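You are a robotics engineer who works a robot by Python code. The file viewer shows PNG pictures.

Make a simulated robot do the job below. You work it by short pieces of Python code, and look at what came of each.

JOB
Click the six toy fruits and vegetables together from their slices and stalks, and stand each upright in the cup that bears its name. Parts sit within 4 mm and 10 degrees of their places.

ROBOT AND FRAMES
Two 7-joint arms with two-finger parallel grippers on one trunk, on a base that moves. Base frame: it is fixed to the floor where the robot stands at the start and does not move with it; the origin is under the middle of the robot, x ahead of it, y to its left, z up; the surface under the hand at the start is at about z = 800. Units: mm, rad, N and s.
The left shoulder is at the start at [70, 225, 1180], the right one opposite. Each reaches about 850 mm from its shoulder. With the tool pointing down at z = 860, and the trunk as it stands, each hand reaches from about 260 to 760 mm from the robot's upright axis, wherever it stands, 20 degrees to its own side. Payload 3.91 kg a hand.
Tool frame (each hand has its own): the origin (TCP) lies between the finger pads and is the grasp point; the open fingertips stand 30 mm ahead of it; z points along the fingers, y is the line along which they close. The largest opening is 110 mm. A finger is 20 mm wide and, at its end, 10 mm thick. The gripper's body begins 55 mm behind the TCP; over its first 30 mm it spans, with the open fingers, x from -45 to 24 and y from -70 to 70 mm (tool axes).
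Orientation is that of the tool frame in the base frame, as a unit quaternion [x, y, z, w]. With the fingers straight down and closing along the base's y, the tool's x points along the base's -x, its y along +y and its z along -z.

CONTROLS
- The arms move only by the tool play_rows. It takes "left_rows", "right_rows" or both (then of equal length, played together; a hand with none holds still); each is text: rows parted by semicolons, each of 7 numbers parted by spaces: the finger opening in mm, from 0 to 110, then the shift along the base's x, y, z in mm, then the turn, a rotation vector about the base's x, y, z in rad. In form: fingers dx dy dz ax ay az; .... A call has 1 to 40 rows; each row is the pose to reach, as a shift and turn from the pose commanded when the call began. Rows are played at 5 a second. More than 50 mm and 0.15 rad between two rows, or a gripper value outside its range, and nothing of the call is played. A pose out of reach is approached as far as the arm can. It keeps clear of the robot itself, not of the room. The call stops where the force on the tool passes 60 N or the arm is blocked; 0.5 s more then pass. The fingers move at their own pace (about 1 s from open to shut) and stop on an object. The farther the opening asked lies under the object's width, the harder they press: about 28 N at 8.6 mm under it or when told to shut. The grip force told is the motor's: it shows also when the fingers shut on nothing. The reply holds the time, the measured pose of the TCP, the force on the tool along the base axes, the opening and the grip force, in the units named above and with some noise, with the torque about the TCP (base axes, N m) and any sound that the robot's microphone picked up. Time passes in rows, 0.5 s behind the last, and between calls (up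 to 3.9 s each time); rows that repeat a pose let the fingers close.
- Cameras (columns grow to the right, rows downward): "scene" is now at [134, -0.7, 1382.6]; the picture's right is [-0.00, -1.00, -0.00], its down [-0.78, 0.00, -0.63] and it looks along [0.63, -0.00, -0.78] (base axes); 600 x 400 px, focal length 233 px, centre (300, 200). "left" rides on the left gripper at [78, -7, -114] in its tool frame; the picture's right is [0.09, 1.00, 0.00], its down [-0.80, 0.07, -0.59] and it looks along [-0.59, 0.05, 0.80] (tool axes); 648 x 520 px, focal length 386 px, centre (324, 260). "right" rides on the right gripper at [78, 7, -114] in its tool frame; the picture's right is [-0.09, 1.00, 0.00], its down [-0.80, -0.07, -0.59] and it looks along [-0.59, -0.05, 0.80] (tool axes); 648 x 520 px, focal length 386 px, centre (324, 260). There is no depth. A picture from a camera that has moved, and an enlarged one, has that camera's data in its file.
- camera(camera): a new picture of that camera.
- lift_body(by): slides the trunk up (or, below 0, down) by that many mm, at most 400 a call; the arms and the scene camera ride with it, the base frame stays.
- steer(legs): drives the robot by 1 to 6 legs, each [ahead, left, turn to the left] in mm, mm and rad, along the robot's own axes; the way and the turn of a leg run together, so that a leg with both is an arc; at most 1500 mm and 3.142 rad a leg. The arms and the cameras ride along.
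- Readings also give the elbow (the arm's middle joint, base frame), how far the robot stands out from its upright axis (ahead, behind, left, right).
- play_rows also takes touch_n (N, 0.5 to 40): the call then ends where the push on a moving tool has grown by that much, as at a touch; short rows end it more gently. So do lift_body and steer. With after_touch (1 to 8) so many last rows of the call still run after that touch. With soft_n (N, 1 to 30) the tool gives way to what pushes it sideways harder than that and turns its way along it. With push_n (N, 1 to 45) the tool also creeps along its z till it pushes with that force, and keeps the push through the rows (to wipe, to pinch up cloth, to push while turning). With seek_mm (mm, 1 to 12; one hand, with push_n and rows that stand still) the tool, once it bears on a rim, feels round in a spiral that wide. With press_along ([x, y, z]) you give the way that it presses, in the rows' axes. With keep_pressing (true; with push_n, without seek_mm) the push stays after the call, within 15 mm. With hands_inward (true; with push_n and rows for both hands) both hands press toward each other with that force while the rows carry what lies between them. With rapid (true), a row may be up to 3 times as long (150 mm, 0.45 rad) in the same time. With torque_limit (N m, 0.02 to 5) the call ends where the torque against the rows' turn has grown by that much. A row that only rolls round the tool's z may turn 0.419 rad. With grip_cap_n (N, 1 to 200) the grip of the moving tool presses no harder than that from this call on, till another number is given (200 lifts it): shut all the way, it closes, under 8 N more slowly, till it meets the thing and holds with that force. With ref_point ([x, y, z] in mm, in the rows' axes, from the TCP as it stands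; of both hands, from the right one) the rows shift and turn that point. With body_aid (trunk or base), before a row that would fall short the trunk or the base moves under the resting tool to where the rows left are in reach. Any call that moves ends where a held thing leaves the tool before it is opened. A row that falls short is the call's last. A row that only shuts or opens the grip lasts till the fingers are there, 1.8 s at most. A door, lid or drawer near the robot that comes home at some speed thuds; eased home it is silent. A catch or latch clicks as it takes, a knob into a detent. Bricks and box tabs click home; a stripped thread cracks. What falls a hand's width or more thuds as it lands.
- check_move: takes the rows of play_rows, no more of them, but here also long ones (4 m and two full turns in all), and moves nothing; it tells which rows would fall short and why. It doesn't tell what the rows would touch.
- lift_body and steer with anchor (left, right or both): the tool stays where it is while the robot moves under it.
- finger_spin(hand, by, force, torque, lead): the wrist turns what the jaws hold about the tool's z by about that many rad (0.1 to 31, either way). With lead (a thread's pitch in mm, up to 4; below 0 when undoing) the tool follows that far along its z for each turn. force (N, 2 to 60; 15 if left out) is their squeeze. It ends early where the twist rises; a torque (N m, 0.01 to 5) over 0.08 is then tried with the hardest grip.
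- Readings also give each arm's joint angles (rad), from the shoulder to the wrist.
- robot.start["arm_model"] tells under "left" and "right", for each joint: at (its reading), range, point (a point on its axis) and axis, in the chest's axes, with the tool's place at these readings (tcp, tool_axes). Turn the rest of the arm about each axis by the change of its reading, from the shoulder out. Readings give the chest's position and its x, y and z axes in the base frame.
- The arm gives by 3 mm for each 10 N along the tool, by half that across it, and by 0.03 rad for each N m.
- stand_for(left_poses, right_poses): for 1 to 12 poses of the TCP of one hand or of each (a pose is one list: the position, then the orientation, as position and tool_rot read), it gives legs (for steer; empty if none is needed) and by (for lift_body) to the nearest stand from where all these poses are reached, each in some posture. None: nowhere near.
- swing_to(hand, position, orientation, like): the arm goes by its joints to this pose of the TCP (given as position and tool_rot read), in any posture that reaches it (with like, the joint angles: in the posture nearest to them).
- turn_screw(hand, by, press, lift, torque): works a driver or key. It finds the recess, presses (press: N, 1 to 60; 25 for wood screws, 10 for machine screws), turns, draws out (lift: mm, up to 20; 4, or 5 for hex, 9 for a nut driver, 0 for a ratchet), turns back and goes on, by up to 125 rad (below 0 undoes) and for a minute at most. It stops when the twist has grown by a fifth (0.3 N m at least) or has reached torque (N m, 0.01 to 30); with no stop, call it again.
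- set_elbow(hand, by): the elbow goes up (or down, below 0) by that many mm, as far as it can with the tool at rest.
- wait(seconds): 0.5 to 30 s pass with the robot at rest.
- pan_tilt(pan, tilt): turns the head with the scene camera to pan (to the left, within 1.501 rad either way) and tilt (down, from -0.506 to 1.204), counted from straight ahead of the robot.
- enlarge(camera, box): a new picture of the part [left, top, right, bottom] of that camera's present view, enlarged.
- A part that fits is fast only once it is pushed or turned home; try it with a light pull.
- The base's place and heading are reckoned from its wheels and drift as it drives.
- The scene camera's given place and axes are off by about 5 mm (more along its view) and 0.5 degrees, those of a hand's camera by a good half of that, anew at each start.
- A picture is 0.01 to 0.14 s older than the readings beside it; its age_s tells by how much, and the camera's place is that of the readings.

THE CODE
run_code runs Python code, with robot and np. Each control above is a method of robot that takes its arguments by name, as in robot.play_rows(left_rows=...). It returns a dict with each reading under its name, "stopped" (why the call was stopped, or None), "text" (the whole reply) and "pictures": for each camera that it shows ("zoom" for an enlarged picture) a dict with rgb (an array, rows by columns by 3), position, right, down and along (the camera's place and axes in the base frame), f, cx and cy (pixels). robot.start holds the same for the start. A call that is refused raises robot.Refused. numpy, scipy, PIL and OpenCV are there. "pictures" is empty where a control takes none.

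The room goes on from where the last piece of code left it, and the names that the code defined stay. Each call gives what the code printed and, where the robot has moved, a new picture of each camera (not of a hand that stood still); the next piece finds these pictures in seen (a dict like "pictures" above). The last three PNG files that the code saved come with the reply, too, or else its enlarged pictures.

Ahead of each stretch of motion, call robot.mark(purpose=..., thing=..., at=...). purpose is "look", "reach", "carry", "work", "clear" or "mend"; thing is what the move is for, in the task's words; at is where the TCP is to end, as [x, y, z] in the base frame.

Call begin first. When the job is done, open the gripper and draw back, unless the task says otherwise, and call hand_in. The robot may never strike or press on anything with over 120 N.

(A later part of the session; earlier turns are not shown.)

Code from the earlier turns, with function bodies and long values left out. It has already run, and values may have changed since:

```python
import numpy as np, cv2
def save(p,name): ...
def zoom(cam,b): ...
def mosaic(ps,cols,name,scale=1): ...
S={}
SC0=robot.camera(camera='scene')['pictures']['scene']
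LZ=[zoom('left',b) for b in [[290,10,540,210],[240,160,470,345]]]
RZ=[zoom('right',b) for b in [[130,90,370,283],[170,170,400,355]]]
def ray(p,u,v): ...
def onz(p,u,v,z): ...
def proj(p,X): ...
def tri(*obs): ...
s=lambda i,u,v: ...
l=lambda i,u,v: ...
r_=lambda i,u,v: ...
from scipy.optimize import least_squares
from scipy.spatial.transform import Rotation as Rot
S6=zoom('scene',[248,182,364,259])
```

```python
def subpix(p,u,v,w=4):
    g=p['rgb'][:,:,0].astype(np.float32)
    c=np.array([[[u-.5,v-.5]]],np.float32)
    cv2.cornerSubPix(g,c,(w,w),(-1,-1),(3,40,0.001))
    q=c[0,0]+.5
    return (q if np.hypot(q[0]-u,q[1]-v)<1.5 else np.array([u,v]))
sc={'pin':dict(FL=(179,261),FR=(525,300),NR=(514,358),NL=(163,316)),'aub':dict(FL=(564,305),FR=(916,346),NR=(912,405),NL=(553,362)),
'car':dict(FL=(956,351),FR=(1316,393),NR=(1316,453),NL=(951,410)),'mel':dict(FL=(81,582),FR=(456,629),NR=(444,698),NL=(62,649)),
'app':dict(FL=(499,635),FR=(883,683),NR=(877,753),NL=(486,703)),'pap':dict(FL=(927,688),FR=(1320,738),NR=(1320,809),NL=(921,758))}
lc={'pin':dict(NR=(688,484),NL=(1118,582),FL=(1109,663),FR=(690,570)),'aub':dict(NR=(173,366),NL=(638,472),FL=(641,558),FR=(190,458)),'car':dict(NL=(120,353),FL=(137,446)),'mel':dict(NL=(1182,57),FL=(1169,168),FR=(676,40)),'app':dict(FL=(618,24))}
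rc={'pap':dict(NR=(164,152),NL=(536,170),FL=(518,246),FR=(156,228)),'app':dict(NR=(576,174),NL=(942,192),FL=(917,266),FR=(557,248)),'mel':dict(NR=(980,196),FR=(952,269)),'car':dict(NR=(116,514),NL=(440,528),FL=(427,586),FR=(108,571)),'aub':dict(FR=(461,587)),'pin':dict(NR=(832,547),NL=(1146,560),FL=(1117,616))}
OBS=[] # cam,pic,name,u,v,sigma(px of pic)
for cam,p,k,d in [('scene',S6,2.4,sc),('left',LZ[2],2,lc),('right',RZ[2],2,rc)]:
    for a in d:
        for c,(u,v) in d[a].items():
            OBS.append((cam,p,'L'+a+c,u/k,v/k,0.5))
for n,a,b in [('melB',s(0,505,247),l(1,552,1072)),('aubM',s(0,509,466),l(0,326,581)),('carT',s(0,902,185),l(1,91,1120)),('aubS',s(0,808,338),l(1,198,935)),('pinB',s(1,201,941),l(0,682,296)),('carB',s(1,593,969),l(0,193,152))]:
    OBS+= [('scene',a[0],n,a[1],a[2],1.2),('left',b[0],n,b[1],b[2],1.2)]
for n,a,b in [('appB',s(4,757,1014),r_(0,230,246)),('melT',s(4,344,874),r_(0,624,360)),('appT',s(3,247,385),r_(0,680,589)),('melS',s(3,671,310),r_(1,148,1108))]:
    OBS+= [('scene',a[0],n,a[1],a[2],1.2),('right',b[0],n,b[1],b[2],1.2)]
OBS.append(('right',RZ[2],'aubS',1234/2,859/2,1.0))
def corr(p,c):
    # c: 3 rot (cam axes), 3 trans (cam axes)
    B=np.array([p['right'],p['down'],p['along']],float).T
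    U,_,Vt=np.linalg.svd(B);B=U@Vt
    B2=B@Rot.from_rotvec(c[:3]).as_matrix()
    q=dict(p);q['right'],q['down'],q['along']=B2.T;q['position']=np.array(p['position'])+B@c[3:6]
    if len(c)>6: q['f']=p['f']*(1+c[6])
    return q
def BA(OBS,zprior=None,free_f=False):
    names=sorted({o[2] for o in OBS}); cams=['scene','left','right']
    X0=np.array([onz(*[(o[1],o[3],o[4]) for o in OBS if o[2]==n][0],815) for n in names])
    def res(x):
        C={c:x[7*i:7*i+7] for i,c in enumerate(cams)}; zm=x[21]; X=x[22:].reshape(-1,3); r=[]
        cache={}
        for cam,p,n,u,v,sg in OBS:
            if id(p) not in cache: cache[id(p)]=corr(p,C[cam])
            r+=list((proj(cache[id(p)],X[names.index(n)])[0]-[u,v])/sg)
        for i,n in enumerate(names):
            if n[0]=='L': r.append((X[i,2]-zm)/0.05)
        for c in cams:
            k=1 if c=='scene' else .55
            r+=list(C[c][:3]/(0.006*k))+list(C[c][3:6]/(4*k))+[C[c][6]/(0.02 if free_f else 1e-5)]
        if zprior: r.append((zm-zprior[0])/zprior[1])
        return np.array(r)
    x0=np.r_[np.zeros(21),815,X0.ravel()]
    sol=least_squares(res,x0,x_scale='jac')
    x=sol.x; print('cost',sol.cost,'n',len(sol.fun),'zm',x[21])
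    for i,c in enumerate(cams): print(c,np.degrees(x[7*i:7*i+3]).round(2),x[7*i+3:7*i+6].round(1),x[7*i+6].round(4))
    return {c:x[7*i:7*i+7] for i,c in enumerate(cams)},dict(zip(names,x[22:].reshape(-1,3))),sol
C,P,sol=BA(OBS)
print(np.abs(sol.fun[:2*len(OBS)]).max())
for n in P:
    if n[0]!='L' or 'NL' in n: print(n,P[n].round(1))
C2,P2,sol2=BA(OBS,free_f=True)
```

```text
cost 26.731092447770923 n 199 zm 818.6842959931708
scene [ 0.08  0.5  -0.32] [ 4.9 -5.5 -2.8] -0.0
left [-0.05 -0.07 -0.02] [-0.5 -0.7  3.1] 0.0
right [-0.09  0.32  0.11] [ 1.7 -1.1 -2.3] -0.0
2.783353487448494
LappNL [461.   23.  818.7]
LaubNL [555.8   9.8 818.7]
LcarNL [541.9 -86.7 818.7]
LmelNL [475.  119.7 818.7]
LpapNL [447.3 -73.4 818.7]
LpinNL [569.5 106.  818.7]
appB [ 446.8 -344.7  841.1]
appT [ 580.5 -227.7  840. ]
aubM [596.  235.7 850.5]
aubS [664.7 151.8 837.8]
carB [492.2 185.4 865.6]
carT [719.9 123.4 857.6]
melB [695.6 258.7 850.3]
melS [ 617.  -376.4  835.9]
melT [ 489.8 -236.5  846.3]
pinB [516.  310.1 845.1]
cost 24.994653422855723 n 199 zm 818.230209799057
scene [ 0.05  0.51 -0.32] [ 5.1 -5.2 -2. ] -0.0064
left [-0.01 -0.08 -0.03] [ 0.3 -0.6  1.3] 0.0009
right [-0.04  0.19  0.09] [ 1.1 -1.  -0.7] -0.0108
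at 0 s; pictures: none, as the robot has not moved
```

```python
from scipy.ndimage import map_coordinates, gaussian_filter
def cz(cam,X,half=None,k=6):
    """corrected zoom centred on 3D point X"""
    full=corr(robot.camera(camera=cam)['pictures'][cam],C[cam])
    u,v=proj(full,X)[0]; H,W=full['rgb'].shape[:2]
    w=W/k/2;h=H/k/2
    u=min(max(u,w),W-w);v=min(max(v,h),H-h)
    p=zoom(cam,[float(u-w),float(v-h),float(u+w),float(v+h)])
    q=corr(p,C[cam]);q['raw']=p;q['cam']=cam
    return q
def circ(c,n=72,a=None):
    t=np.linspace(0,2*np.pi,n,endpoint=False) if a is None else a
    return np.stack([c[0]+c[3]*np.cos(t),c[1]+c[3]*np.sin(t),np.full_like(t,c[2])],-1)
def edges(p,c,win,score=None,n=90):
    t=np.linspace(0,2*np.pi,n,endpoint=False)
    uv=proj(p,circ(c,a=t)); uv2=proj(p,circ(c,a=t+1e-3)); tg=uv2-uv; tg/=np.linalg.norm(tg,axis=1)[:,None]
    nr=np.stack([tg[:,1],-tg[:,0]],1); ce=proj(p,c[:3])[0]; nr*=np.sign(((uv-ce)*nr).sum(1))[:,None]
    if '_g' not in p: p['_g']=gaussian_filter(p['rgb'].astype(np.float32),(1,1,0))
    ss=np.arange(-win-1,win+1.01,.25); pts=uv[:,None]+nr[:,None]*ss[None,:,None]
    prof=np.stack([map_coordinates(p['_g'][:,:,k],[pts[...,1]-.5,pts[...,0]-.5],order=1,mode='nearest') for k in range(3)],-1)
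    d=prof[:,8:]-prof[:,:-8]
    g=np.linalg.norm(d,axis=-1) if score is None else d@np.array(score,float)
    j=g.argmax(1); gm=g.max(1); sj=ss[4:-4][j]
    H,W=p['rgb'].shape[:2]; e=uv+nr*sj[:,None]
    ok=(gm>max(4,0.3*np.median(gm)))&(j>0)&(j<g.shape[1]-1)&(uv[:,0]>2)&(uv[:,0]<W-2)&(uv[:,1]>2)&(uv[:,1]<H-2)
    return e,ok,t
def planepts(p,e,z):
    d=np.array(p['along'])+np.outer((e[:,0]-p['cx'])/p['f'],p['right'])+np.outer((e[:,1]-p['cy'])/p['f'],p['down'])
    return p['position']+d*((z-p['position'][2])/d[:,2])[:,None]
def fitc(ps,c,free=(0,1,2,3),wins=(14,8,4,3),score=None,arc=None):
    c=np.array(c,float);free=list(free)
    for w in wins:
        E=[]
        for p in ps:
            e,ok,t=edges(p,c,w,score)
            if arc is not None: ok&=arc(p,c,t)
            E.append(e[ok])
        def res(x):
            cc=c.copy();cc[free]=x
            return np.concatenate([np.linalg.norm(planepts(p,e,cc[2])[:,:2]-cc[:2],axis=1)-cc[3] for p,e in zip(ps,E)])
        sol=least_squares(res,c[free],loss='cauchy',f_scale=0.3); c[free]=sol.x
    return c,dict(n=[len(e) for e in E],inl=float(np.mean(np.abs(sol.fun)<.3).round(2)),E=E)
def near(p,c,t,lim=75):
    a=np.arctan2(p['position'][1]-c[1],p['position'][0]-c[0]); return np.cos(t-a)>np.cos(np.radians(lim))
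def draw(p,cs,pts=None,crop=None,scale=1):
    im=p['rgb'].copy()
    if scale!=1: im=cv2.resize(im,None,fx=scale,fy=scale,interpolation=cv2.INTER_CUBIC)
    for c in cs:
        for u,v in proj(p,circ(c,48))*scale: cv2.circle(im,(int((u-.5)*16),int((v-.5)*16)),14,(0,60,255),-1,cv2.LINE_AA,4)
    if pts is not None:
        for u,v in proj(p,pts)*scale: cv2.drawMarker(im,(int(u),int(v)),(255,0,255),cv2.MARKER_CROSS,8,1)
    if crop is not None:
        X,h=crop;u,v=proj(p,X)[0]*scale;im=cv2.copyMakeBorder(im,h*2,h*2,h*2,h*2,cv2.BORDER_CONSTANT);u=int(u)+2*h;v=int(v)+2*h
        im=im[max(v-h,0):v+h,max(u-h,0):u+h]
    return im
cs=lambda i:corr(S[i],C['scene'])
def so(i,u,v,z): return onz(cs(i),u/1.6,(v%640)/1.6,z).round(1)
for n,a in dict(pinM=(0,288,407,848),papT=(0,343,250,814),carS=(0,668,312,814),appS=(0,535,138,814),aubS=(0,815,387,814),papM=(2,433,198,814),pinT=(2,797,248,814),aubT=(3,130,265,814),papB=(3,317,155,850),aubB=(3,650,185,845),pinS=(3,706,462,814),melS=(3,648,352,814),appT=(3,229,440,814),melT=(4,312,945,814)).items(): print(n,so(*a))
S6c=corr(S6,C['scene'])
for n,(u,v) in dict(pin=(376,149),aub=(756,186),car=(1152,208),mel=(297,456),app=(710,513),pap=(1133,557)).items(): print('cup',n,onz(S6c,u/2.4,v/2.4,830).round(1))
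```

```text
pinM [623.3 313.5 848. ]
papT [731.6 335.2 814. ]
carS [700.5 210.7 814. ]
appS [793.8 277.9 814. ]
aubS [664.3 153.2 814. ]
papM [736.1 -14.  814. ]
pinT [ 710.8 -146.4  814. ]
aubT [ 656.1 -207.8  814. ]
papB [ 674.4 -267.4  850. ]
aubB [ 665.7 -381.   845. ]
pinS [ 570.7 -381.8  814. ]
melS [ 617.3 -377.3  814. ]
appT [ 579.2 -227.8  814. ]
melT [ 485.6 -235.   814. ]
cup pin [614.4  55.4 830. ]
cup aub [602.6 -40.8 830. ]
cup car [ 595.9 -139.9  830. ]
cup mel [520.1  68.6 830. ]
cup app [504.5 -27.5 830. ]
cup pap [ 492.8 -123.8  830. ]
at 0 s; pictures: none, as the robot has not moved
```

```python
cup0=dict(pin=(614.4,55.4,830,30),aub=(602.6,-40.8,832,28),car=(595.9,-139.9,838,16),mel=(520.1,68.6,830,30),app=(504.5,-27.5,828,25),pap=(492.8,-123.8,830,24))
cupcams=dict(pin=['scene','left'],aub=['scene','left'],car=['scene','right'],mel=['scene','left','right'],app=['scene','left'],pap=['scene','right'])
CUP={};CZ={};ims=[]
for n,c in cup0.items():
    ps=[cz(cam,np.array(c[:3]),k=6 if cam=='scene' else 5) for cam in cupcams[n]];CZ[n]=ps
    ims+= [draw(ps[0],[c],crop=(np.array(c[:3]),150),scale=2),draw(ps[1],[c],crop=(np.array(c[:3]),150),scale=.7)]
mosaic(ims,4,'a.png')
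```

```text
at 0 s; pictures: a.png
```

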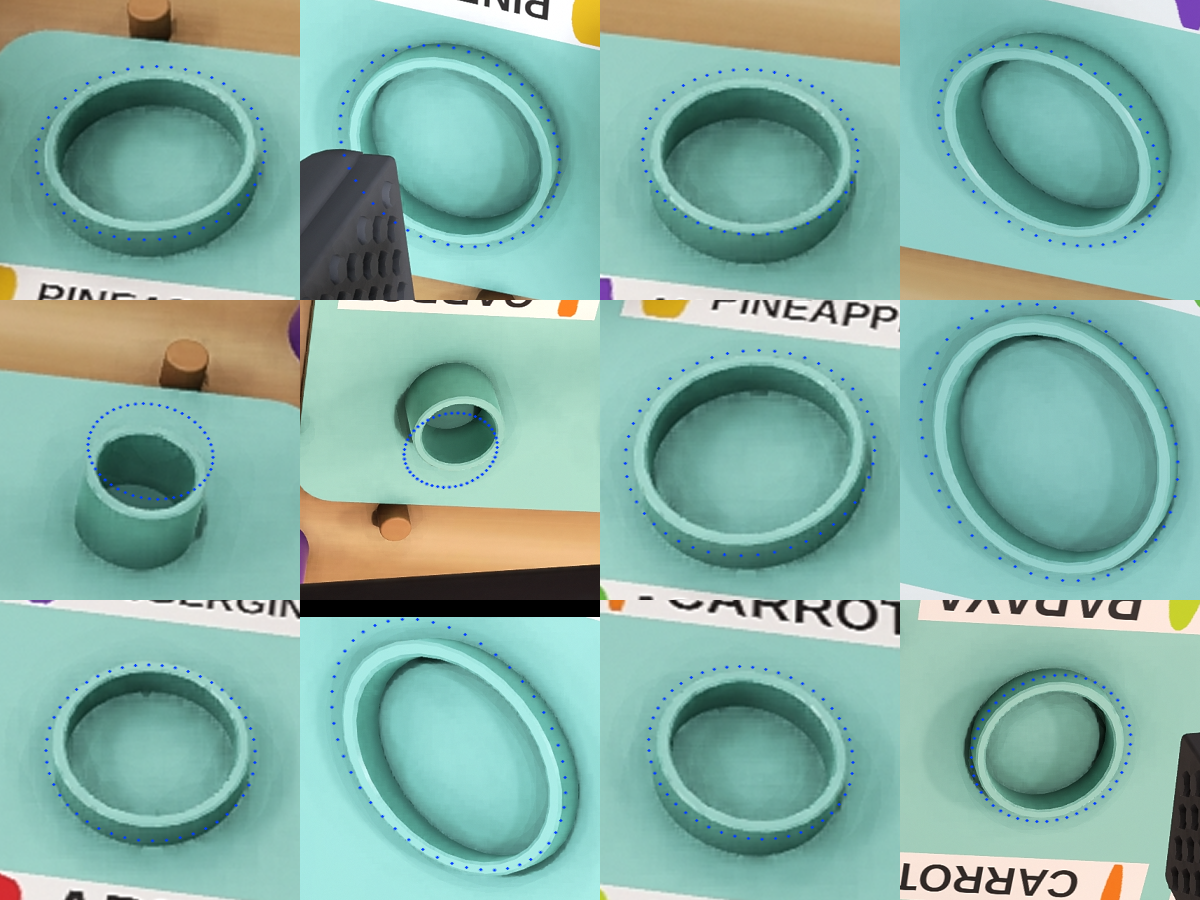

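```python
cup0=dict(pin=(614.4,55.4,830,25),aub=(602.6,-40.8,831,23.5),car=(588,-138,838,12),mel=(520.1,68.6,830,26),app=(505.5,-27.5,828,21.5),pap=(492.8,-123.8,830,20))
ims=[]
for n,c in cup0.items():
    ps=CZ[n]; c,i=fitc(ps,c,wins=(8,5,3,3),score=(.5,.5,.5)); CUP[n]=c; print(n,c.round(1),i['n'],i['inl'])
    ims+= [draw(ps[0],[c],crop=(np.array(c[:3]),150),scale=2),draw(ps[1],[c],crop=(np.array(c[:3]),150),scale=.7)]
mosaic(ims,4,'a.png')
F0=dict(pinB=((516,310.1,839,30),'left'),carB=((492.2,185.4,860,15),'left'),aubM=((596,235.7,845,18),'left'),melB=((695.6,258.7,844,34),'left'),pinM=((625,315,842,31),'left'),appB=((446.8,-344.7,835,28),'right'))
FACE={};FZ={};ims=[]
for n,(c,cam) in F0.items():
    ps=[cz(k,np.array(c[:3]),k=6 if k=='scene' else 5) for k in ['scene',cam]];FZ[n]=ps
    c,i=fitc(ps,c,wins=(14,8,5,3),score=(0,0,-1) if n!='melB' else (-.7,.7,0)); FACE[n]=c; print(n,c.round(1),i['n'],i['inl'])
    ims+= [draw(ps[0],[c],crop=(np.array(c[:3]),150),scale=2),draw(ps[1],[c],crop=(np.array(c[:3]),150),scale=.7)]
mosaic(ims,4,'b.png')
```

```text
pin [615.6  55.4 829.6  24.9] [90, 74] 0.9
aub [601.6 -41.2 831.7  23.2] [90, 89] 0.92
car [ 587.7 -137.6  839.7   12.6] [90, 90] 0.96
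mel [521.   69.  829.7  24.8] [90, 86, 88] 0.92
app [507.1 -27.7 827.5  20.7] [90, 89] 0.99
pap [ 493.3 -124.1  829.6   19.4] [90, 87] 0.99
pinB [511.7 307.2 844.6  25.1] [90, 14] 0.69
carB [492.4 185.6 859.4  13.6] [90, 90] 1.0
aubM [597.5 236.1 842.8  17. ] [90, 90] 0.93
melB [681.7 252.1 857.4  26.8] [90, 9] 0.87
pinM [621.9 312.7 843.1  25.2] [90, 23] 0.75
appB [ 446.2 -343.7  837.6   23.5] [90, 90] 0.98
at 0 s; pictures: a.png, b.png
```

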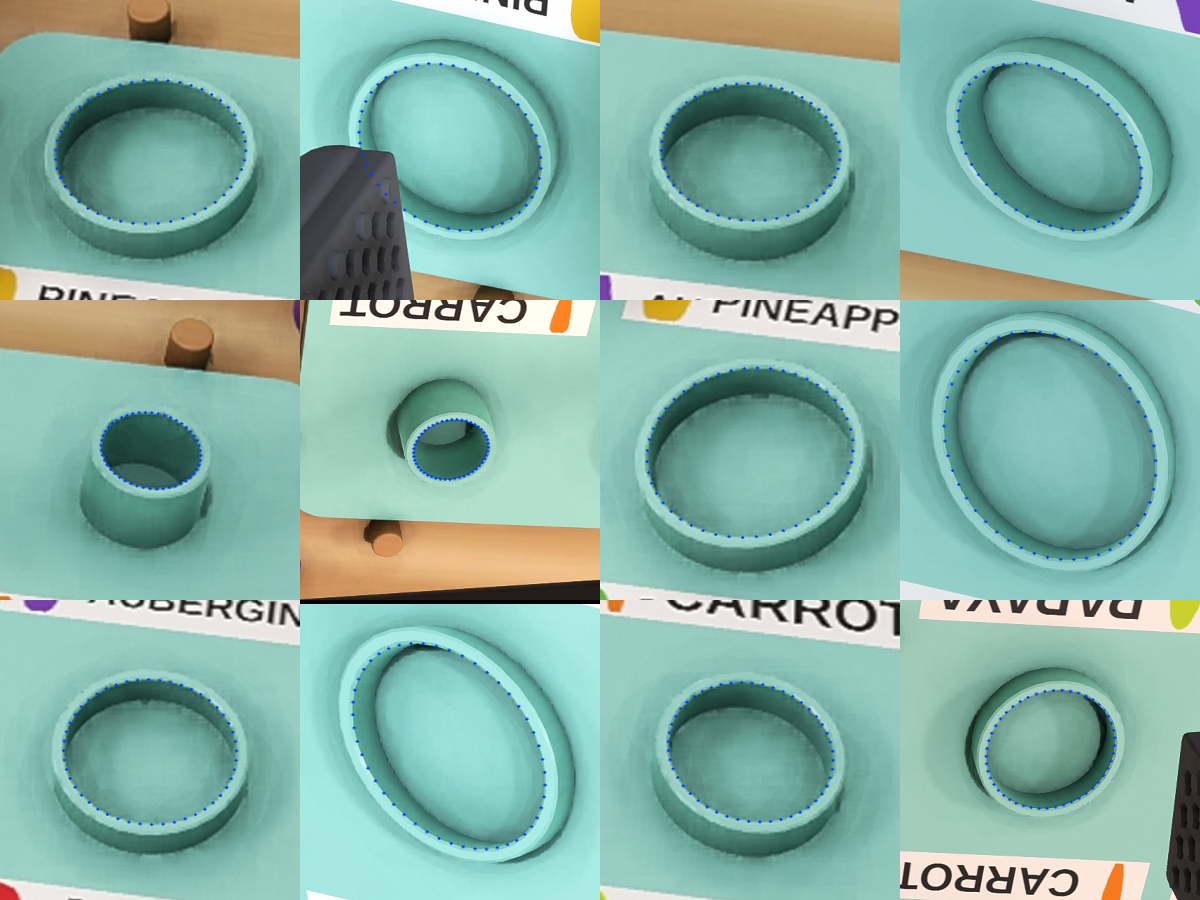

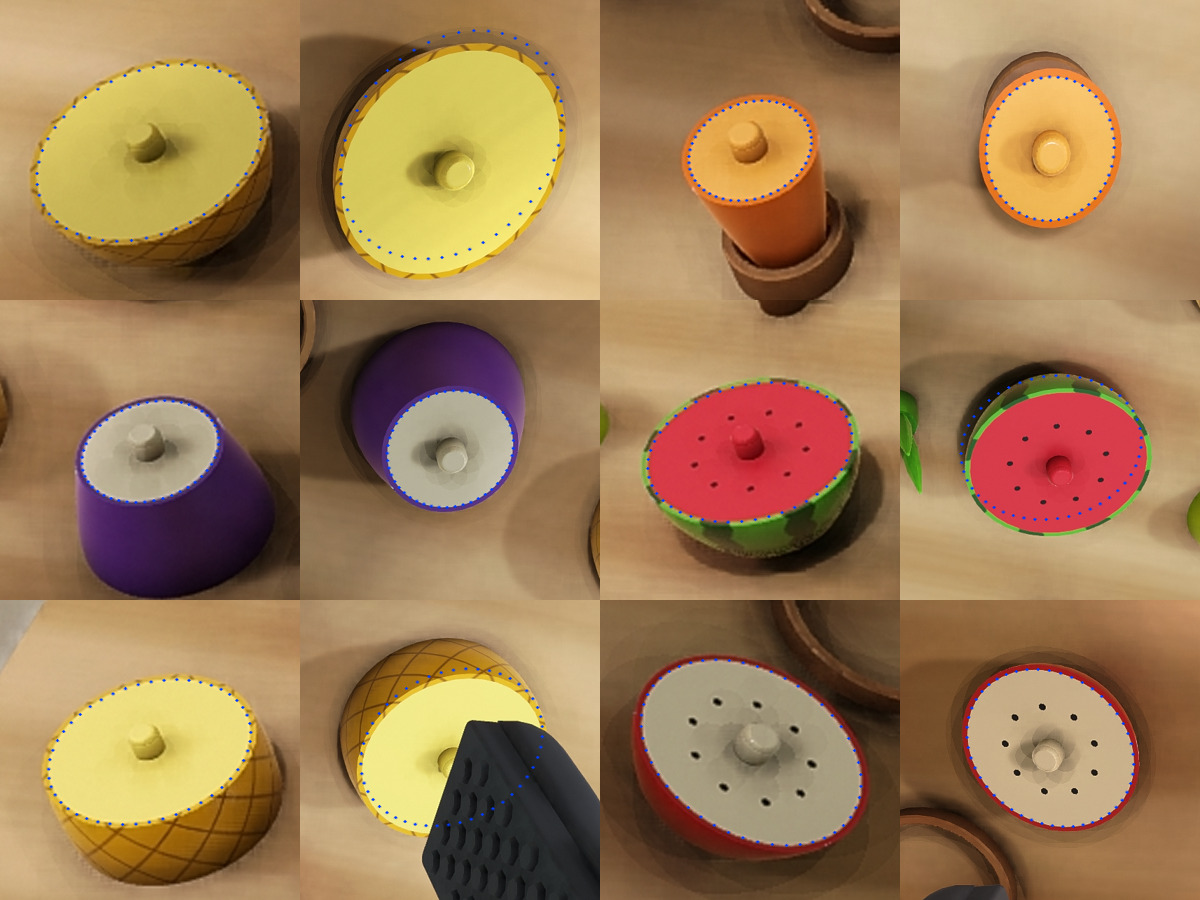

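```python
for n,c in dict(pinB=(516,310.1,839,25.2),melB=(695.6,258.7,844,27.3),pinM=(628,316.5,836,25.4)).items():
    c,i=fitc(FZ[n],c,wins=(10,8,5,3),score=(0,0,-1) if n!='melB' else (-.7,.7,0)); FACE[n]=c; print(n,c.round(1),i['n'],i['inl'])
# side-like rectified views: image warped onto the vertical plane through the axis, facing the camera
def rect(p,xy,z0=805,z1=875,hw=36,k=5):
    h=np.array(xy)-p['position'][:2];h/=np.linalg.norm(h);e=np.array([h[1],-h[0]])
    a=np.arange(-hw,hw,1/k);z=np.arange(z1,z0,-1/k);A,Zz=np.meshgrid(a,z)
    X=np.stack([xy[0]+A*e[0],xy[1]+A*e[1],Zz],-1).reshape(-1,3);uv=proj(p,X).reshape(*A.shape,2).astype(np.float32)-.5
    im=cv2.remap(p['rgb'],uv[...,0],uv[...,1],cv2.INTER_CUBIC)
    for aa in range(-30,31,10):
        for zz in range(int(z0//10*10+10),int(z1),10): cv2.circle(im,(int((aa+hw)*k),int((z1-zz)*k)),1,(0,255,255),-1)
    for zz in range(int(z0//10*10+10),int(z1),10): cv2.putText(im,str(zz),(0,int((z1-zz)*k)+4),0,.35,(255,255,255))
    return im
XY=dict(papT=(731.6,335.2),carS=(700.5,210.7),appS=(793.8,277.9),aubS=(664.7,151.8),papM=(736.1,-14),pinT=(710.8,-146.4),aubT=(656.1,-207.8),papB=(680,-270),aubB=(670,-383),pinS=(570.7,-381.8),melS=(617,-376.4),appT=(580.5,-227.7),melT=(489.8,-236.5),carT=(719.9,123.4))
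for n in FACE: XY[n]=tuple(FACE[n][:2])
SZ={n:cz('scene',np.r_[XY[n],830]) for n in XY}
def lab(im,t): cv2.putText(im,t,(40,16),0,.6,(255,255,255),2); return im
ns=list(XY)
mosaic([lab(rect(SZ[n],XY[n],785,880),n) for n in ns[:8]],4,'a.png')
mosaic([lab(rect(SZ[n],XY[n],785,880),n) for n in ns[8:16]],4,'b.png')
mosaic([lab(rect(SZ[n],XY[n],785,880),n) for n in ns[16:]],4,'c.png')
```

```text
pinB [516.9 311.5 836.9  25.5] [90, 90] 0.86
melB [699.6 260.2 840.2  27.9] [90, 90] 0.73
pinM [628.3 316.8 835.9  25.6] [90, 61] 0.89
at 0 s; pictures: a.png, b.png, c.png
```

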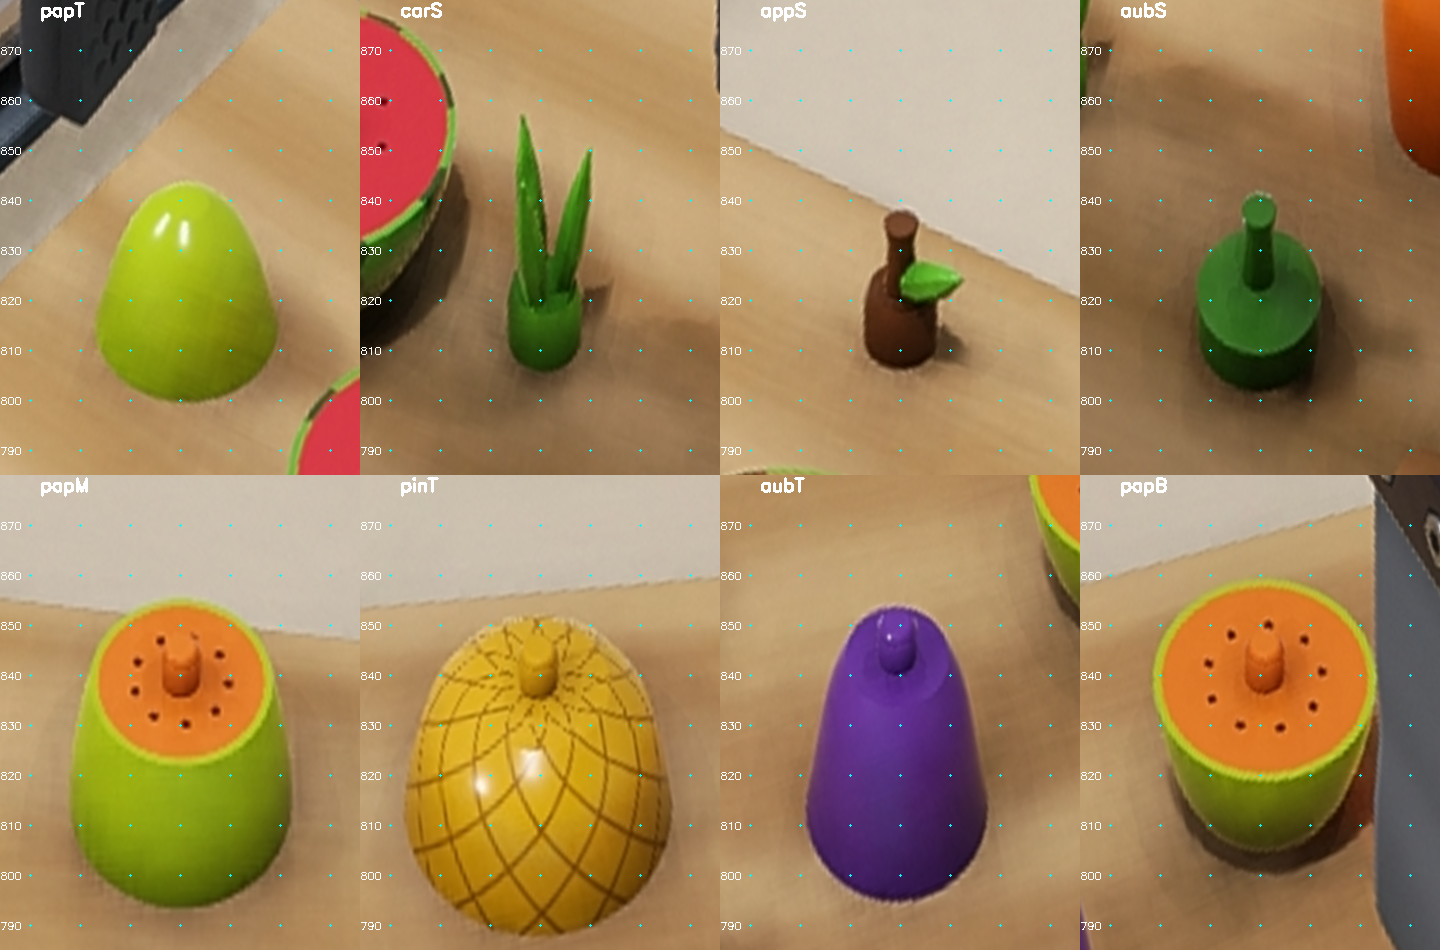

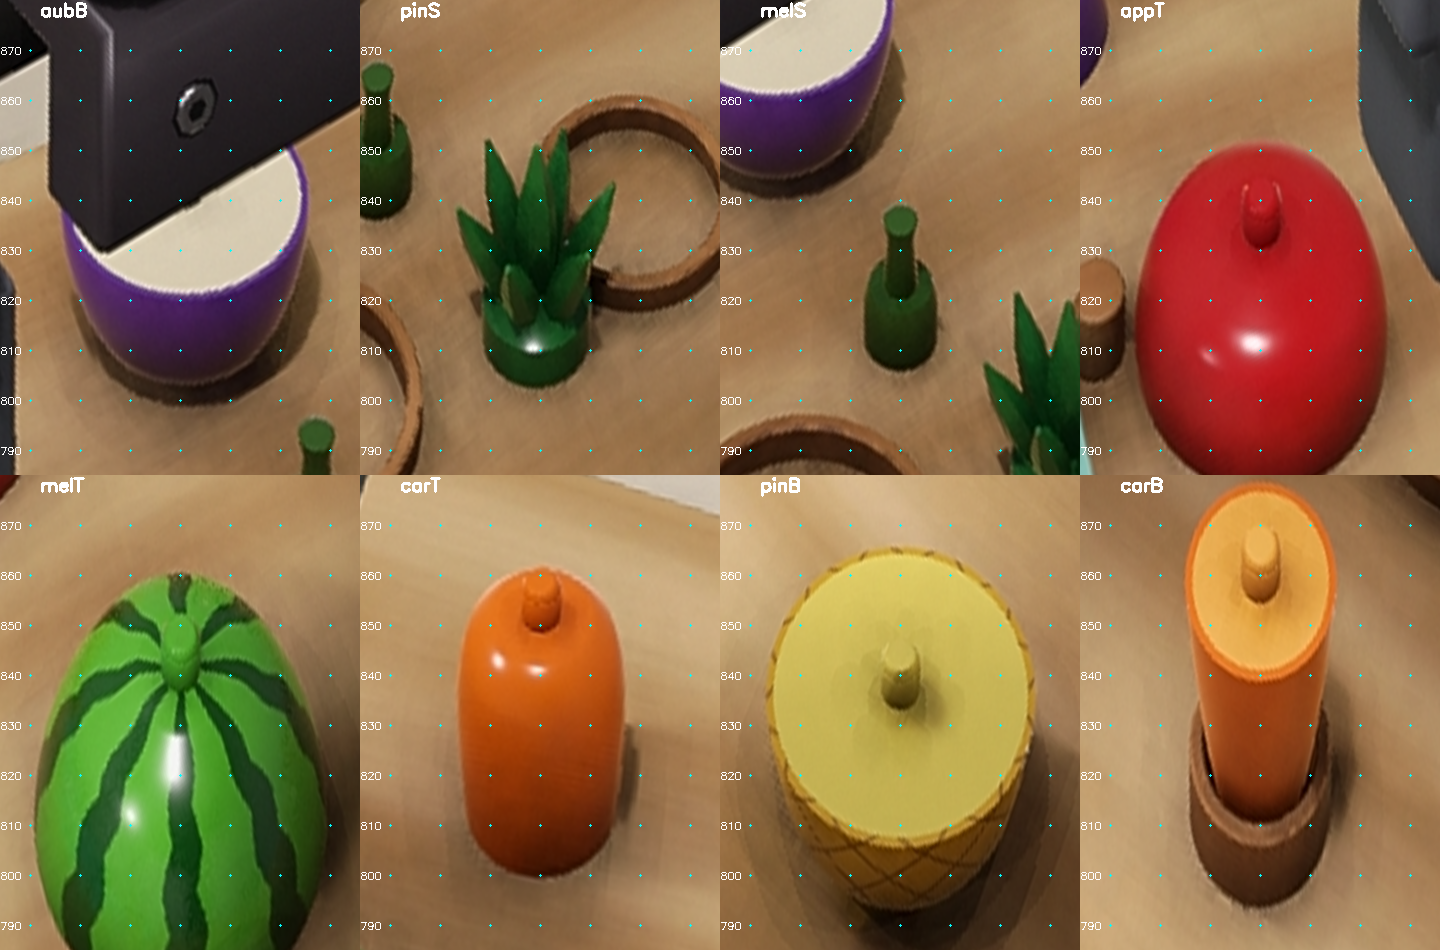

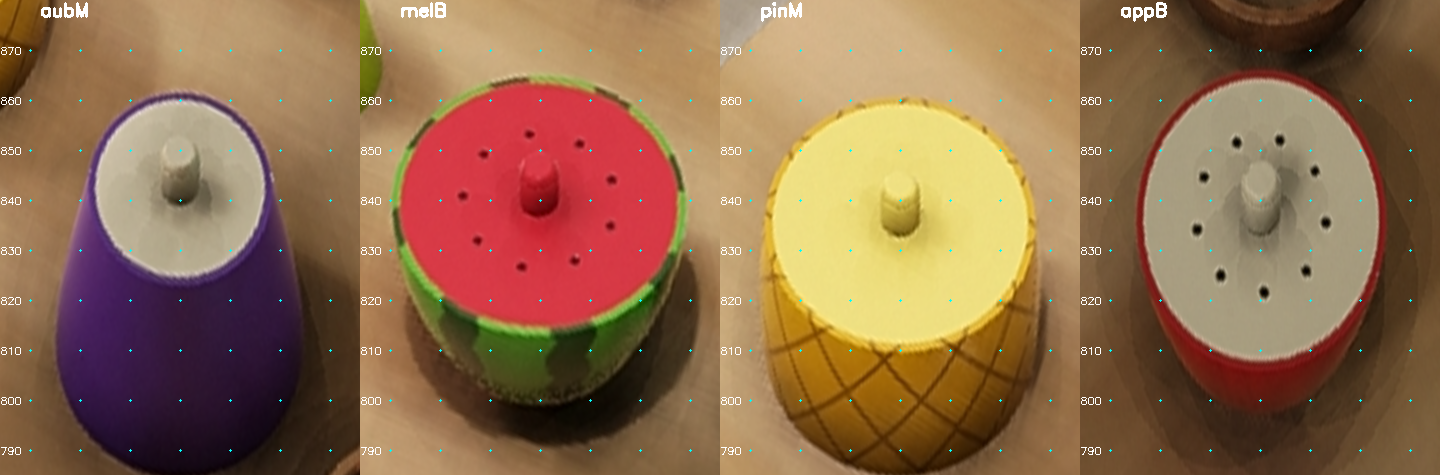

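```python
R0q=Rot.from_quat([0,1,0,0])
def Ry(deg): return Rot.from_euler('z',deg,degrees=True)*R0q
def pose(p,deg): return [float(v) for v in p]+[float(v) for v in Ry(deg).as_quat()]
Lp=['pinB','melB','carB','pinM','aubM','papM','carT','papT','appS']
Rp=['appB','papB','aubB','pinT','aubT','appT','melT','melS','pinS']
for yl,yr in [(0,0),(-45,45),(-90,90)]:
    lp=[pose((*XY[n],846),yl) for n in Lp]+[pose((*CUP['car'][:2],990),yl),pose((*CUP['pap'][:2],870),yl),pose((*XY['appS'],950),yl)]
    rp=[pose((*XY[n],846),yr) for n in Rp]+[pose((*CUP['pin'][:2],990),yr),pose((*CUP['mel'][:2],870),yr),pose((*XY['aubB'],950),yr)]
    r=robot.stand_for(left_poses=lp,right_poses=rp); print(yl,r['text'])
st=robot.start
for n in ['appS','papT','melB','papM']:
    d=np.r_[XY[n],846]-st['left_position']
    print(n,robot.check_move(left_rows=f"60 {d[0]} {d[1]} {d[2]} 0 0 -0.7")['text'])
print(onz(corr(SC0,C['scene']),300,352,200),onz(corr(SC0,C['scene']),160,240,800),onz(corr(SC0,C['scene']),470,287,800))
```

```text
0 legs: None
by: None
-45 legs: None
by: None
-90 legs: None
by: None
appS left hand would fall short: row 1 (row 1: joint 3 at its end (1 is at the shoulder); short by 157.0 mm and 0.297 rad; no clear posture reaches the last pose from here; it does with the base 200.0 mm ahead and 0.0 to the left; with body_aid the robot looks for a place from which the rows are in reach)
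papT left hand would fall short: row 1 (row 1: joint 3 at its end (1 is at the shoulder); short by 95.0 mm and 0.192 rad; no clear posture reaches the last pose from here; it does with the base 100.0 mm ahead and 0.0 to the left; it does with the tool turned by [0.052, -0.524, 0.0] rad about the base axes; with body_aid the robot looks for a place from which the rows are in reach)
melB left hand would fall short: row 1 (row 1: joint 3 at its end (1 is at the shoulder); short by 35.0 mm and 0.087 rad; another posture of the arm reaches the last pose; with body_aid the robot looks for a place from which the rows are in reach)
papM left hand would fall short: row 1 (row 1: joint 3 at its end (1 is at the shoulder); short by 137.0 mm and 0.262 rad; no clear posture reaches the last pose from here; it does with the base 200.0 mm ahead and 0.0 to the left; with body_aid the robot looks for a place from which the rows are in reach)
[259.84835214 -17.97462506 200.        ] [466.20796418 384.4055766  800.        ] [ 333.96447435 -439.88694152  800.        ]
at 0 s; pictures: scene
```

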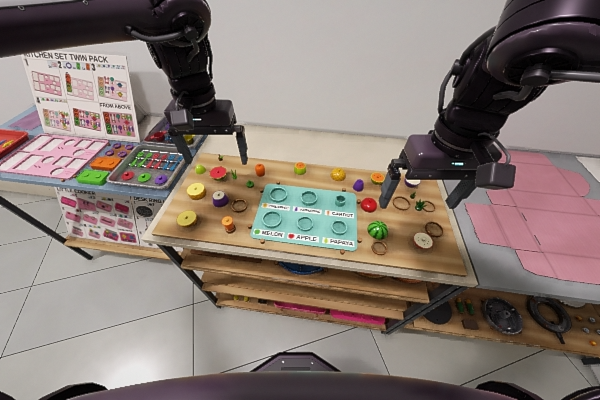

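```python
AM=robot.start['arm_model']
def rod(a,t):
    K=np.array([[0,-a[2],a[1]],[a[2],0,-a[0]],[-a[1],a[0],0]]);return np.eye(3)+np.sin(t)*K+(1-np.cos(t))*K@K
def fk(h,q,jac=False):
    m=AM[h];R=np.eye(3);t=np.zeros(3);ax=[];pt=[]
    for i in range(7):
        a=np.array(m['axis'][i]);a=a/np.linalg.norm(a);p=np.array(m['point'][i])
        ax.append(R@a);pt.append(R@p+t)
        Ri=rod(a,q[i]-m['at'][i]); t=R@(p-Ri@p)+t; R=R@Ri
    T=R@np.array(m['tcp'])+t; A=R@np.array(m['tool_axes']).T
    if jac: return T,A,np.array([np.r_[np.cross(a,T-p),a*300] for a,p in zip(ax,pt)]).T,pt
    return T,A
def ik(h,T,A,q0):
    lo,hi=np.array(AM[h]['range']).T; lo=lo+.02;hi=hi-.02
    def f(q):
        t,a=fk(h,q);return np.r_[t-T,300*Rot.from_matrix(a@A.T).as_rotvec(),0.5*(q-q0)]
    def J(q): return np.r_[fk(h,q,True)[2],0.5*np.eye(7)]
    s_=least_squares(f,np.clip(q0,lo+1e-4,hi-1e-4),J,bounds=(lo,hi),max_nfev=60)
    return s_.x,np.linalg.norm(s_.fun[:6])
print(np.linalg.norm(np.diff(np.array(AM['left']['point']),axis=0),axis=1))
rng=np.random.default_rng(0)
def sols(h,p,yaw,chest,n=12):
    lo,hi=np.array(AM[h]['range']).T;out=[]
    for k in range(n):
        q,e=ik(h,np.array(p)-chest,Ry(yaw).as_matrix(),rng.uniform(lo,hi) if k else np.array(AM[h]['at']))
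        out.append((round(e,1),q.round(2),(fk(h,q,True)[3][3]+chest).round(0)))
    return out
for chest in [(100,0,1180),(100,0,1080)]:
  for n in ['appS','papM']:
    print(chest,n)
    for o in sols('left',(*XY[n],846),-40,np.array(chest),8): print('  ',*o)
```

```text
[ 70.          90.00699973 210.91280189 285.75057305  75.06883508
  55.00145453]
(100, 0, 1180) appS
   18.6 [ 1.53  0.09 -2.55  0.31 -1.03  0.87  1.39] [ 464.  241. 1152.]
   18.6 [ 1.53  0.09 -2.55  0.31 -1.03  0.87  1.39] [ 464.  241. 1152.]
   147.6 [ 1.39 -0.11  2.55  0.05 -1.45  1.99  1.08] [ 458.  204. 1113.]
   18.8 [ 1.53  0.07  2.55  0.33  1.03  0.87 -2.96] [ 463.  258. 1154.]
   114.2 [-1.13  2.55  0.6   1.34 -0.72  0.43  1.7 ] [ 402.  384. 1275.]
   147.6 [ 1.39 -0.11  2.55  0.05 -1.45  1.99  1.08] [ 458.  204. 1113.]
   282.7 [-1.13  2.55 -0.01  0.78  1.24  1.44 -2.98] [ 398.  394. 1269.]
   359.8 [ 2.13 -0.03 -2.55  1.87 -0.89 -0.11 -2.98] [ 427.  204. 1327.]
(100, 0, 1180) papM
   10.5 [ 1.55 -0.37 -2.55  0.37 -1.03  0.86  1.89] [ 441.  106. 1160.]
   10.5 [ 1.55 -0.37 -2.55  0.37 -1.03  0.86  1.89] [ 441.  106. 1160.]
   0.0 [ 1.32 -0.29 -0.31  0.05 -0.89 -1.28  0.53] [ 447.  134. 1129.]
   9.4 [ 1.5  -0.38  2.55  0.26  1.06  0.91 -2.45] [ 446.  124. 1145.]
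   0.0 [ 1.09 -0.28 -0.17  0.43 -0.75 -1.54  0.37] [ 430.  141. 1066.]
   330.1 [ 2.95  2.55  2.55  2.22 -0.01 -1.18  0.16] [133. 384. 927.]
   204.7 [-1.13  2.55  0.9   1.76 -0.75  0.21  2.07] [ 403.  381. 1279.]
   164.1 [ 1.69 -0.38  2.55  0.83  0.84  0.5   2.98] [ 448.  124. 1198.]
(100, 0, 1080) appS
   18.4 [ 1.72  0.1  -2.55  0.38 -1.22  0.93  1.27] [ 464.  244. 1109.]
   97.9 [ 1.5   0.26 -2.55  0.05  1.45  1.99 -2.62] [ 456.  293. 1044.]
   17.4 [ 1.73  0.06  2.55  0.41  1.19  0.95 -2.87] [ 463.  255. 1112.]
   43.0 [ 1.93 -0.09  2.55  0.89  0.86  0.8   2.98] [ 452.  209. 1171.]
   0.0 [ 1.11  0.07 -0.04  0.7   0.26 -1.82 -1.  ] [443. 246. 967.]
   18.4 [ 1.72  0.1  -2.55  0.38 -1.22  0.93  1.27] [ 464.  244. 1109.]
   97.9 [ 1.5   0.26 -2.55  0.05  1.45  1.99 -2.62] [ 456.  293. 1044.]
   99.6 [ 1.51 -0.1   2.55  0.05 -1.45  1.99  1.06] [ 463.  206. 1045.]
(100, 0, 1080) papM
   6.4 [ 1.77 -0.37 -2.55  0.48 -1.12  1.    1.86] [ 439.  108. 1121.]
   0.0 [ 1.32 -0.3   0.05  0.3  -1.12 -1.71  0.7 ] [ 448.  138. 1029.]
   0.1 [ 1.14 -0.35  0.08  0.6  -0.85 -1.86  0.42] [431. 125. 981.]
   179.9 [ 1.94 -0.38  2.55  1.01  1.01  0.5   2.98] [ 435.  124. 1167.]
   6.4 [ 1.77 -0.36 -2.55  0.48 -1.12  1.    1.86] [ 439.  108. 1121.]
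   350.0 [ 2.95  2.55  2.55  2.38  0.15 -1.32 -0.  ] [133. 384. 827.]
   178.6 [-1.13  2.55  1.1   1.7  -0.95  0.27  2.04] [ 403.  379. 1183.]
   97.5 [ 1.51 -0.21 -2.55  0.05  1.45  1.99 -2.15] [ 455.  153. 1047.]
at 0 s; pictures: none, as the robot has not moved
```

```python
a=zoom('scene',[130,220,330,353]);b=zoom('scene',[290,250,500,390]);c=zoom('right',[0,0,330,265]);d=zoom('right',[320,0,648,263])
mosaic([a,b],1,'a.png',1.6);mosaic([c['rgb'][:200],d['rgb'][:200]],1,'b.png',2)
TA,TB,TC,TD=a,b,c,d
def tochest(p,yaw,base,zc):
    Rb=Rot.from_euler('z',base[2]).as_matrix()
    return Rb.T@(np.array(p)-np.array([base[0]+2,base[1],zc])),Rb.T@Ry(yaw).as_matrix()
def feas(h,p,yaw,base,zc):
    q0=np.array(AM[h]['at']);q0[6]=np.clip(q0[6]-abs(np.radians(yaw)),-3,3)
    T,A=tochest(p,yaw,base,zc);q,e=ik(h,T,A,q0);return e,q
th=-0.143
for u in [70,90,110]:
  base=(u*np.cos(th)-45*np.sin(th),u*np.sin(th)+45*np.cos(th),th)
  for zc in [1180,1120,1060]:
    print(u,zc,'L',[round(feas('left',p,-45,base,zc)[0]) for p in [(*XY['appS'],846),(*XY['appS'],930),(*XY['papM'],846),(*XY['papT'],846),(*CUP['car'][:2],990),(*CUP['car'][:2],880),(*CUP['pap'][:2],880),(*XY['carB'],880)]],
      'R',[round(feas('right',p,35,base,zc)[0]) for p in [(*XY['aubB'],846),(*XY['pinT'],846),(*CUP['pin'][:2],990),(*CUP['mel'][:2],880),(*XY['appB'],846),(*XY['melT'],846)]])
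```

```text
70 1180 L [11, 10, 11, 0, 0, 0, 0, 0] R [0, 0, 0, 0, 0, 0]
70 1120 L [9, 16, 8, 0, 0, 0, 0, 0] R [0, 0, 0, 0, 0, 0]
70 1060 L [13, 26, 9, 0, 0, 0, 0, 0] R [0, 0, 0, 0, 0, 0]
90 1180 L [0, 0, 0, 0, 0, 0, 0, 0] R [0, 0, 0, 0, 0, 0]
90 1120 L [0, 2, 0, 0, 0, 0, 0, 0] R [0, 0, 0, 0, 0, 0]
90 1060 L [0, 13, 0, 0, 0, 0, 0, 0] R [0, 0, 0, 0, 0, 0]
110 1180 L [0, 0, 0, 0, 0, 0, 0, 0] R [0, 0, 0, 0, 0, 0]
110 1120 L [0, 0, 0, 0, 0, 0, 0, 0] R [0, 0, 0, 0, 0, 0]
110 1060 L [0, 2, 0, 0, 0, 0, 0, 0] R [0, 0, 0, 0, 0, 0]
at 0 s; pictures: a.png, b.png
```

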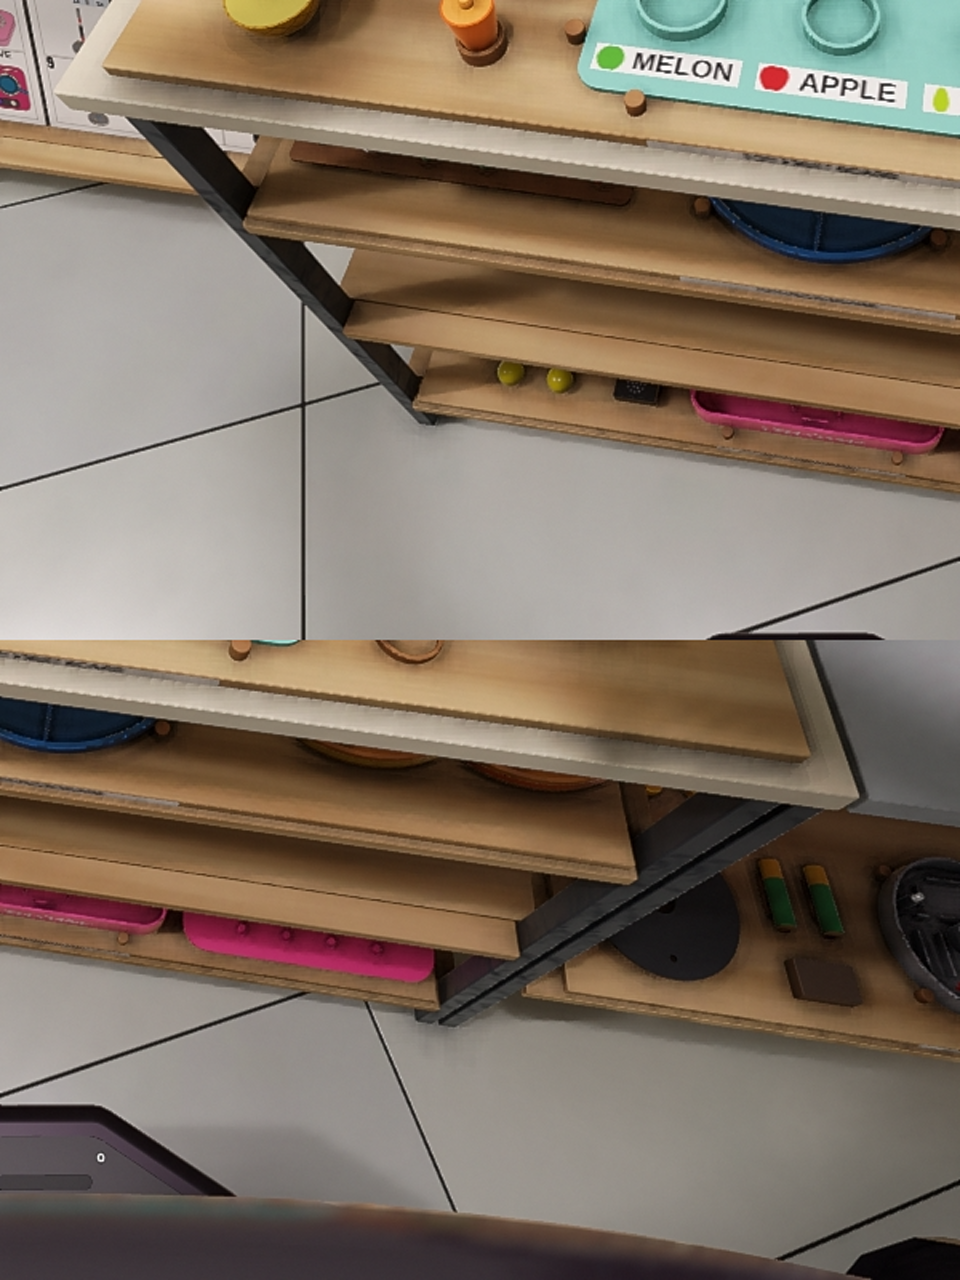

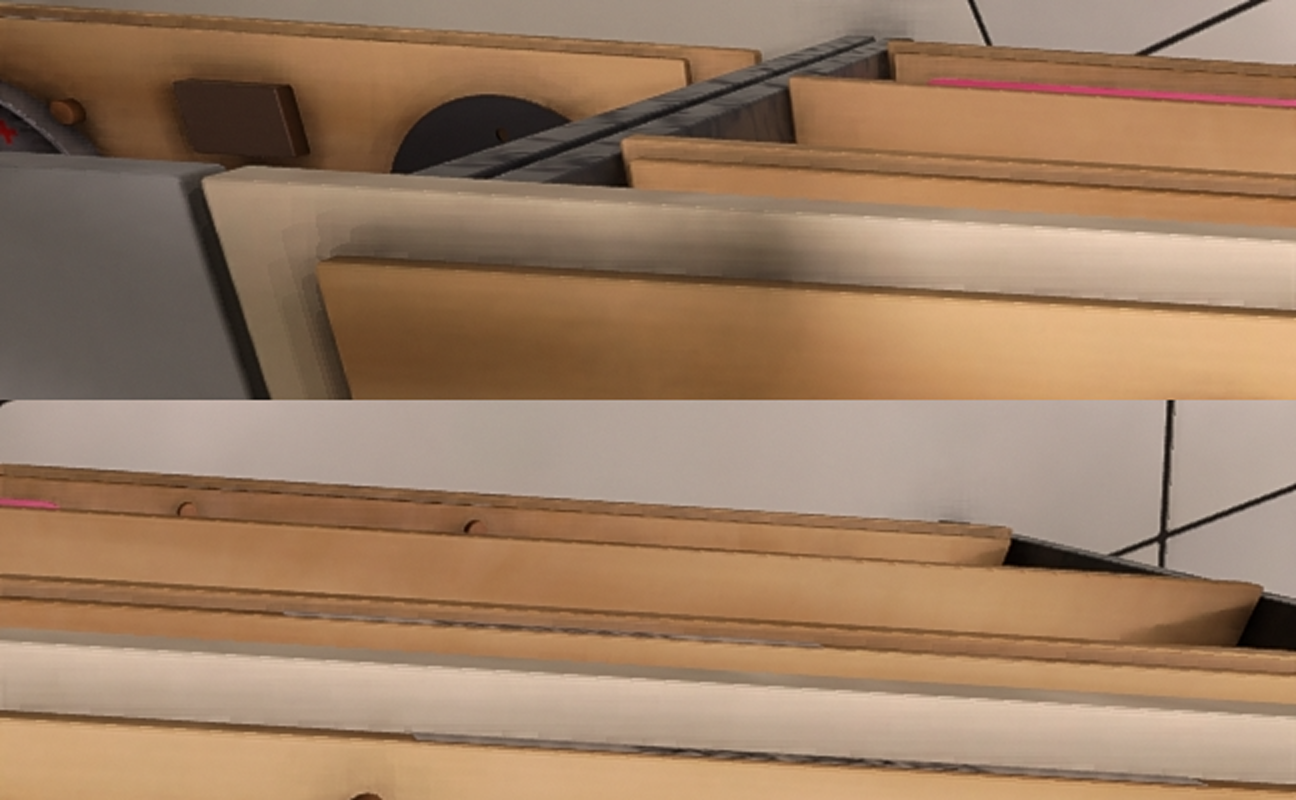

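```python
ta,tb,tc=corr(TA,C['scene']),corr(TB,C['scene']),corr(TC,C['right'])
U=lambda X:(round(X[0]*np.cos(th)+X[1]*np.sin(th)),round(-X[0]*np.sin(th)+X[1]*np.cos(th)),round(X[2]))
for n,(a,b) in dict(top=((858,797),(203,181)),shelf1=((637,881),(622,140)),shelf2=((519,956),(789,78)),shelf3=((441,1008),(888,42)),board=((808,757),(317,263))).items():
    X,e=tri((tb,a[0]/1.6,(a[1]-640)/1.6),(tc,b[0]/2,b[1]/2));print(n,X,e,U(X))
print('leg feet',U(onz(ta,425/1.6,424/1.6,0)),U(onz(tb,425/1.6,383/1.6,0)))
print('top corners',U(onz(ta,56/1.6,95/1.6,800)),U(onz(tb,858/1.6,157/1.6,800)))
for z in [0,100,200,300,400,600]: print(z,onz(tb,100/1.6,465/1.6,z).round(),onz(tb,235/1.6,555/1.6,z).round())
```

```text
top [ 340.7 -462.7  799.7] [0.2, 0.2] (403, -409, 800)
shelf1 [ 358.5 -445.6  573.6] [0.6, 0.6] (418, -390, 574)
shelf2 [ 358.5 -443.4  338.1] [0.3, 0.3] (418, -388, 338)
shelf3 [ 358.  -442.2  103.7] [1.2, 1.2] (417, -387, 104)
board [ 359.  -437.1  810.8] [0.1, 0.1] (418, -381, 811)
leg feet (420, 497, 0) (421, -400, 0)
top corners (400, 499, 800) (403, -409, 800)
0 [282. -80.   0.] [ 201. -219.    0.]
100 [271. -74. 100.] [ 197. -204.  100.]
200 [261. -69. 200.] [ 192. -188.  200.]
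300 [250. -64. 300.] [ 187. -173.  300.]
400 [240. -58. 400.] [ 183. -158.  400.]
600 [219. -48. 600.] [ 173. -127.  600.]
at 0 s; pictures: none, as the robot has not moved
```

```python
robot.mark(purpose='reach',thing='toy fruit slices',at=[658,127,1072])
r=robot.steer(legs=[[113,39,-0.141]])
print(r['text']); LAST=r
```

```text
time: 1.9
left_position: [661.4, 128.7, 1070.4]
left_tool_rot: [0.07, 0.998, 0.0, -0.002]
left_contact_force: [-0.9, 1.3, -0.5]
left_torque: [-0.02, 0.04, 0.0]
left_opening: 110.1
left_grasp_force: 0.1
left_joint angles: [2.238, 0.499, -2.065, 1.531, -1.463, 0.578, 2.489]
left_elbow: [450.8, 339.0, 1339.5]
right_position: [472.9, -236.1, 1094.2]
right_tool_rot: [0.071, 0.998, 0.0, -0.003]
right_contact_force: [0.3, 0.5, 0.7]
right_torque: [0.03, 0.0, -0.03]
right_opening: 110.2
right_grasp_force: 0.0
right_joint angles: [2.592, 0.833, -2.135, 2.122, -1.463, 0.67, 2.705]
right_elbow: [245.6, -430.7, 1356.4]
trunk travel left (down, up): [-675.0, 265.0]
robot x, y, heading: [114.8, 30.0, -0.138]
stands out: [579.0, 265.0, 432.0, 511.0]
chest position: [121.5, 30.6, 1179.6]
chest axes: [[0.9902, -0.1398, -0.0052], [0.1398, 0.9902, 0.0002], [0.0051, -0.0009, 1.0]]
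head pan, tilt: [-0.003, 0.887]
at 2 s; pictures: scene, right, left
```

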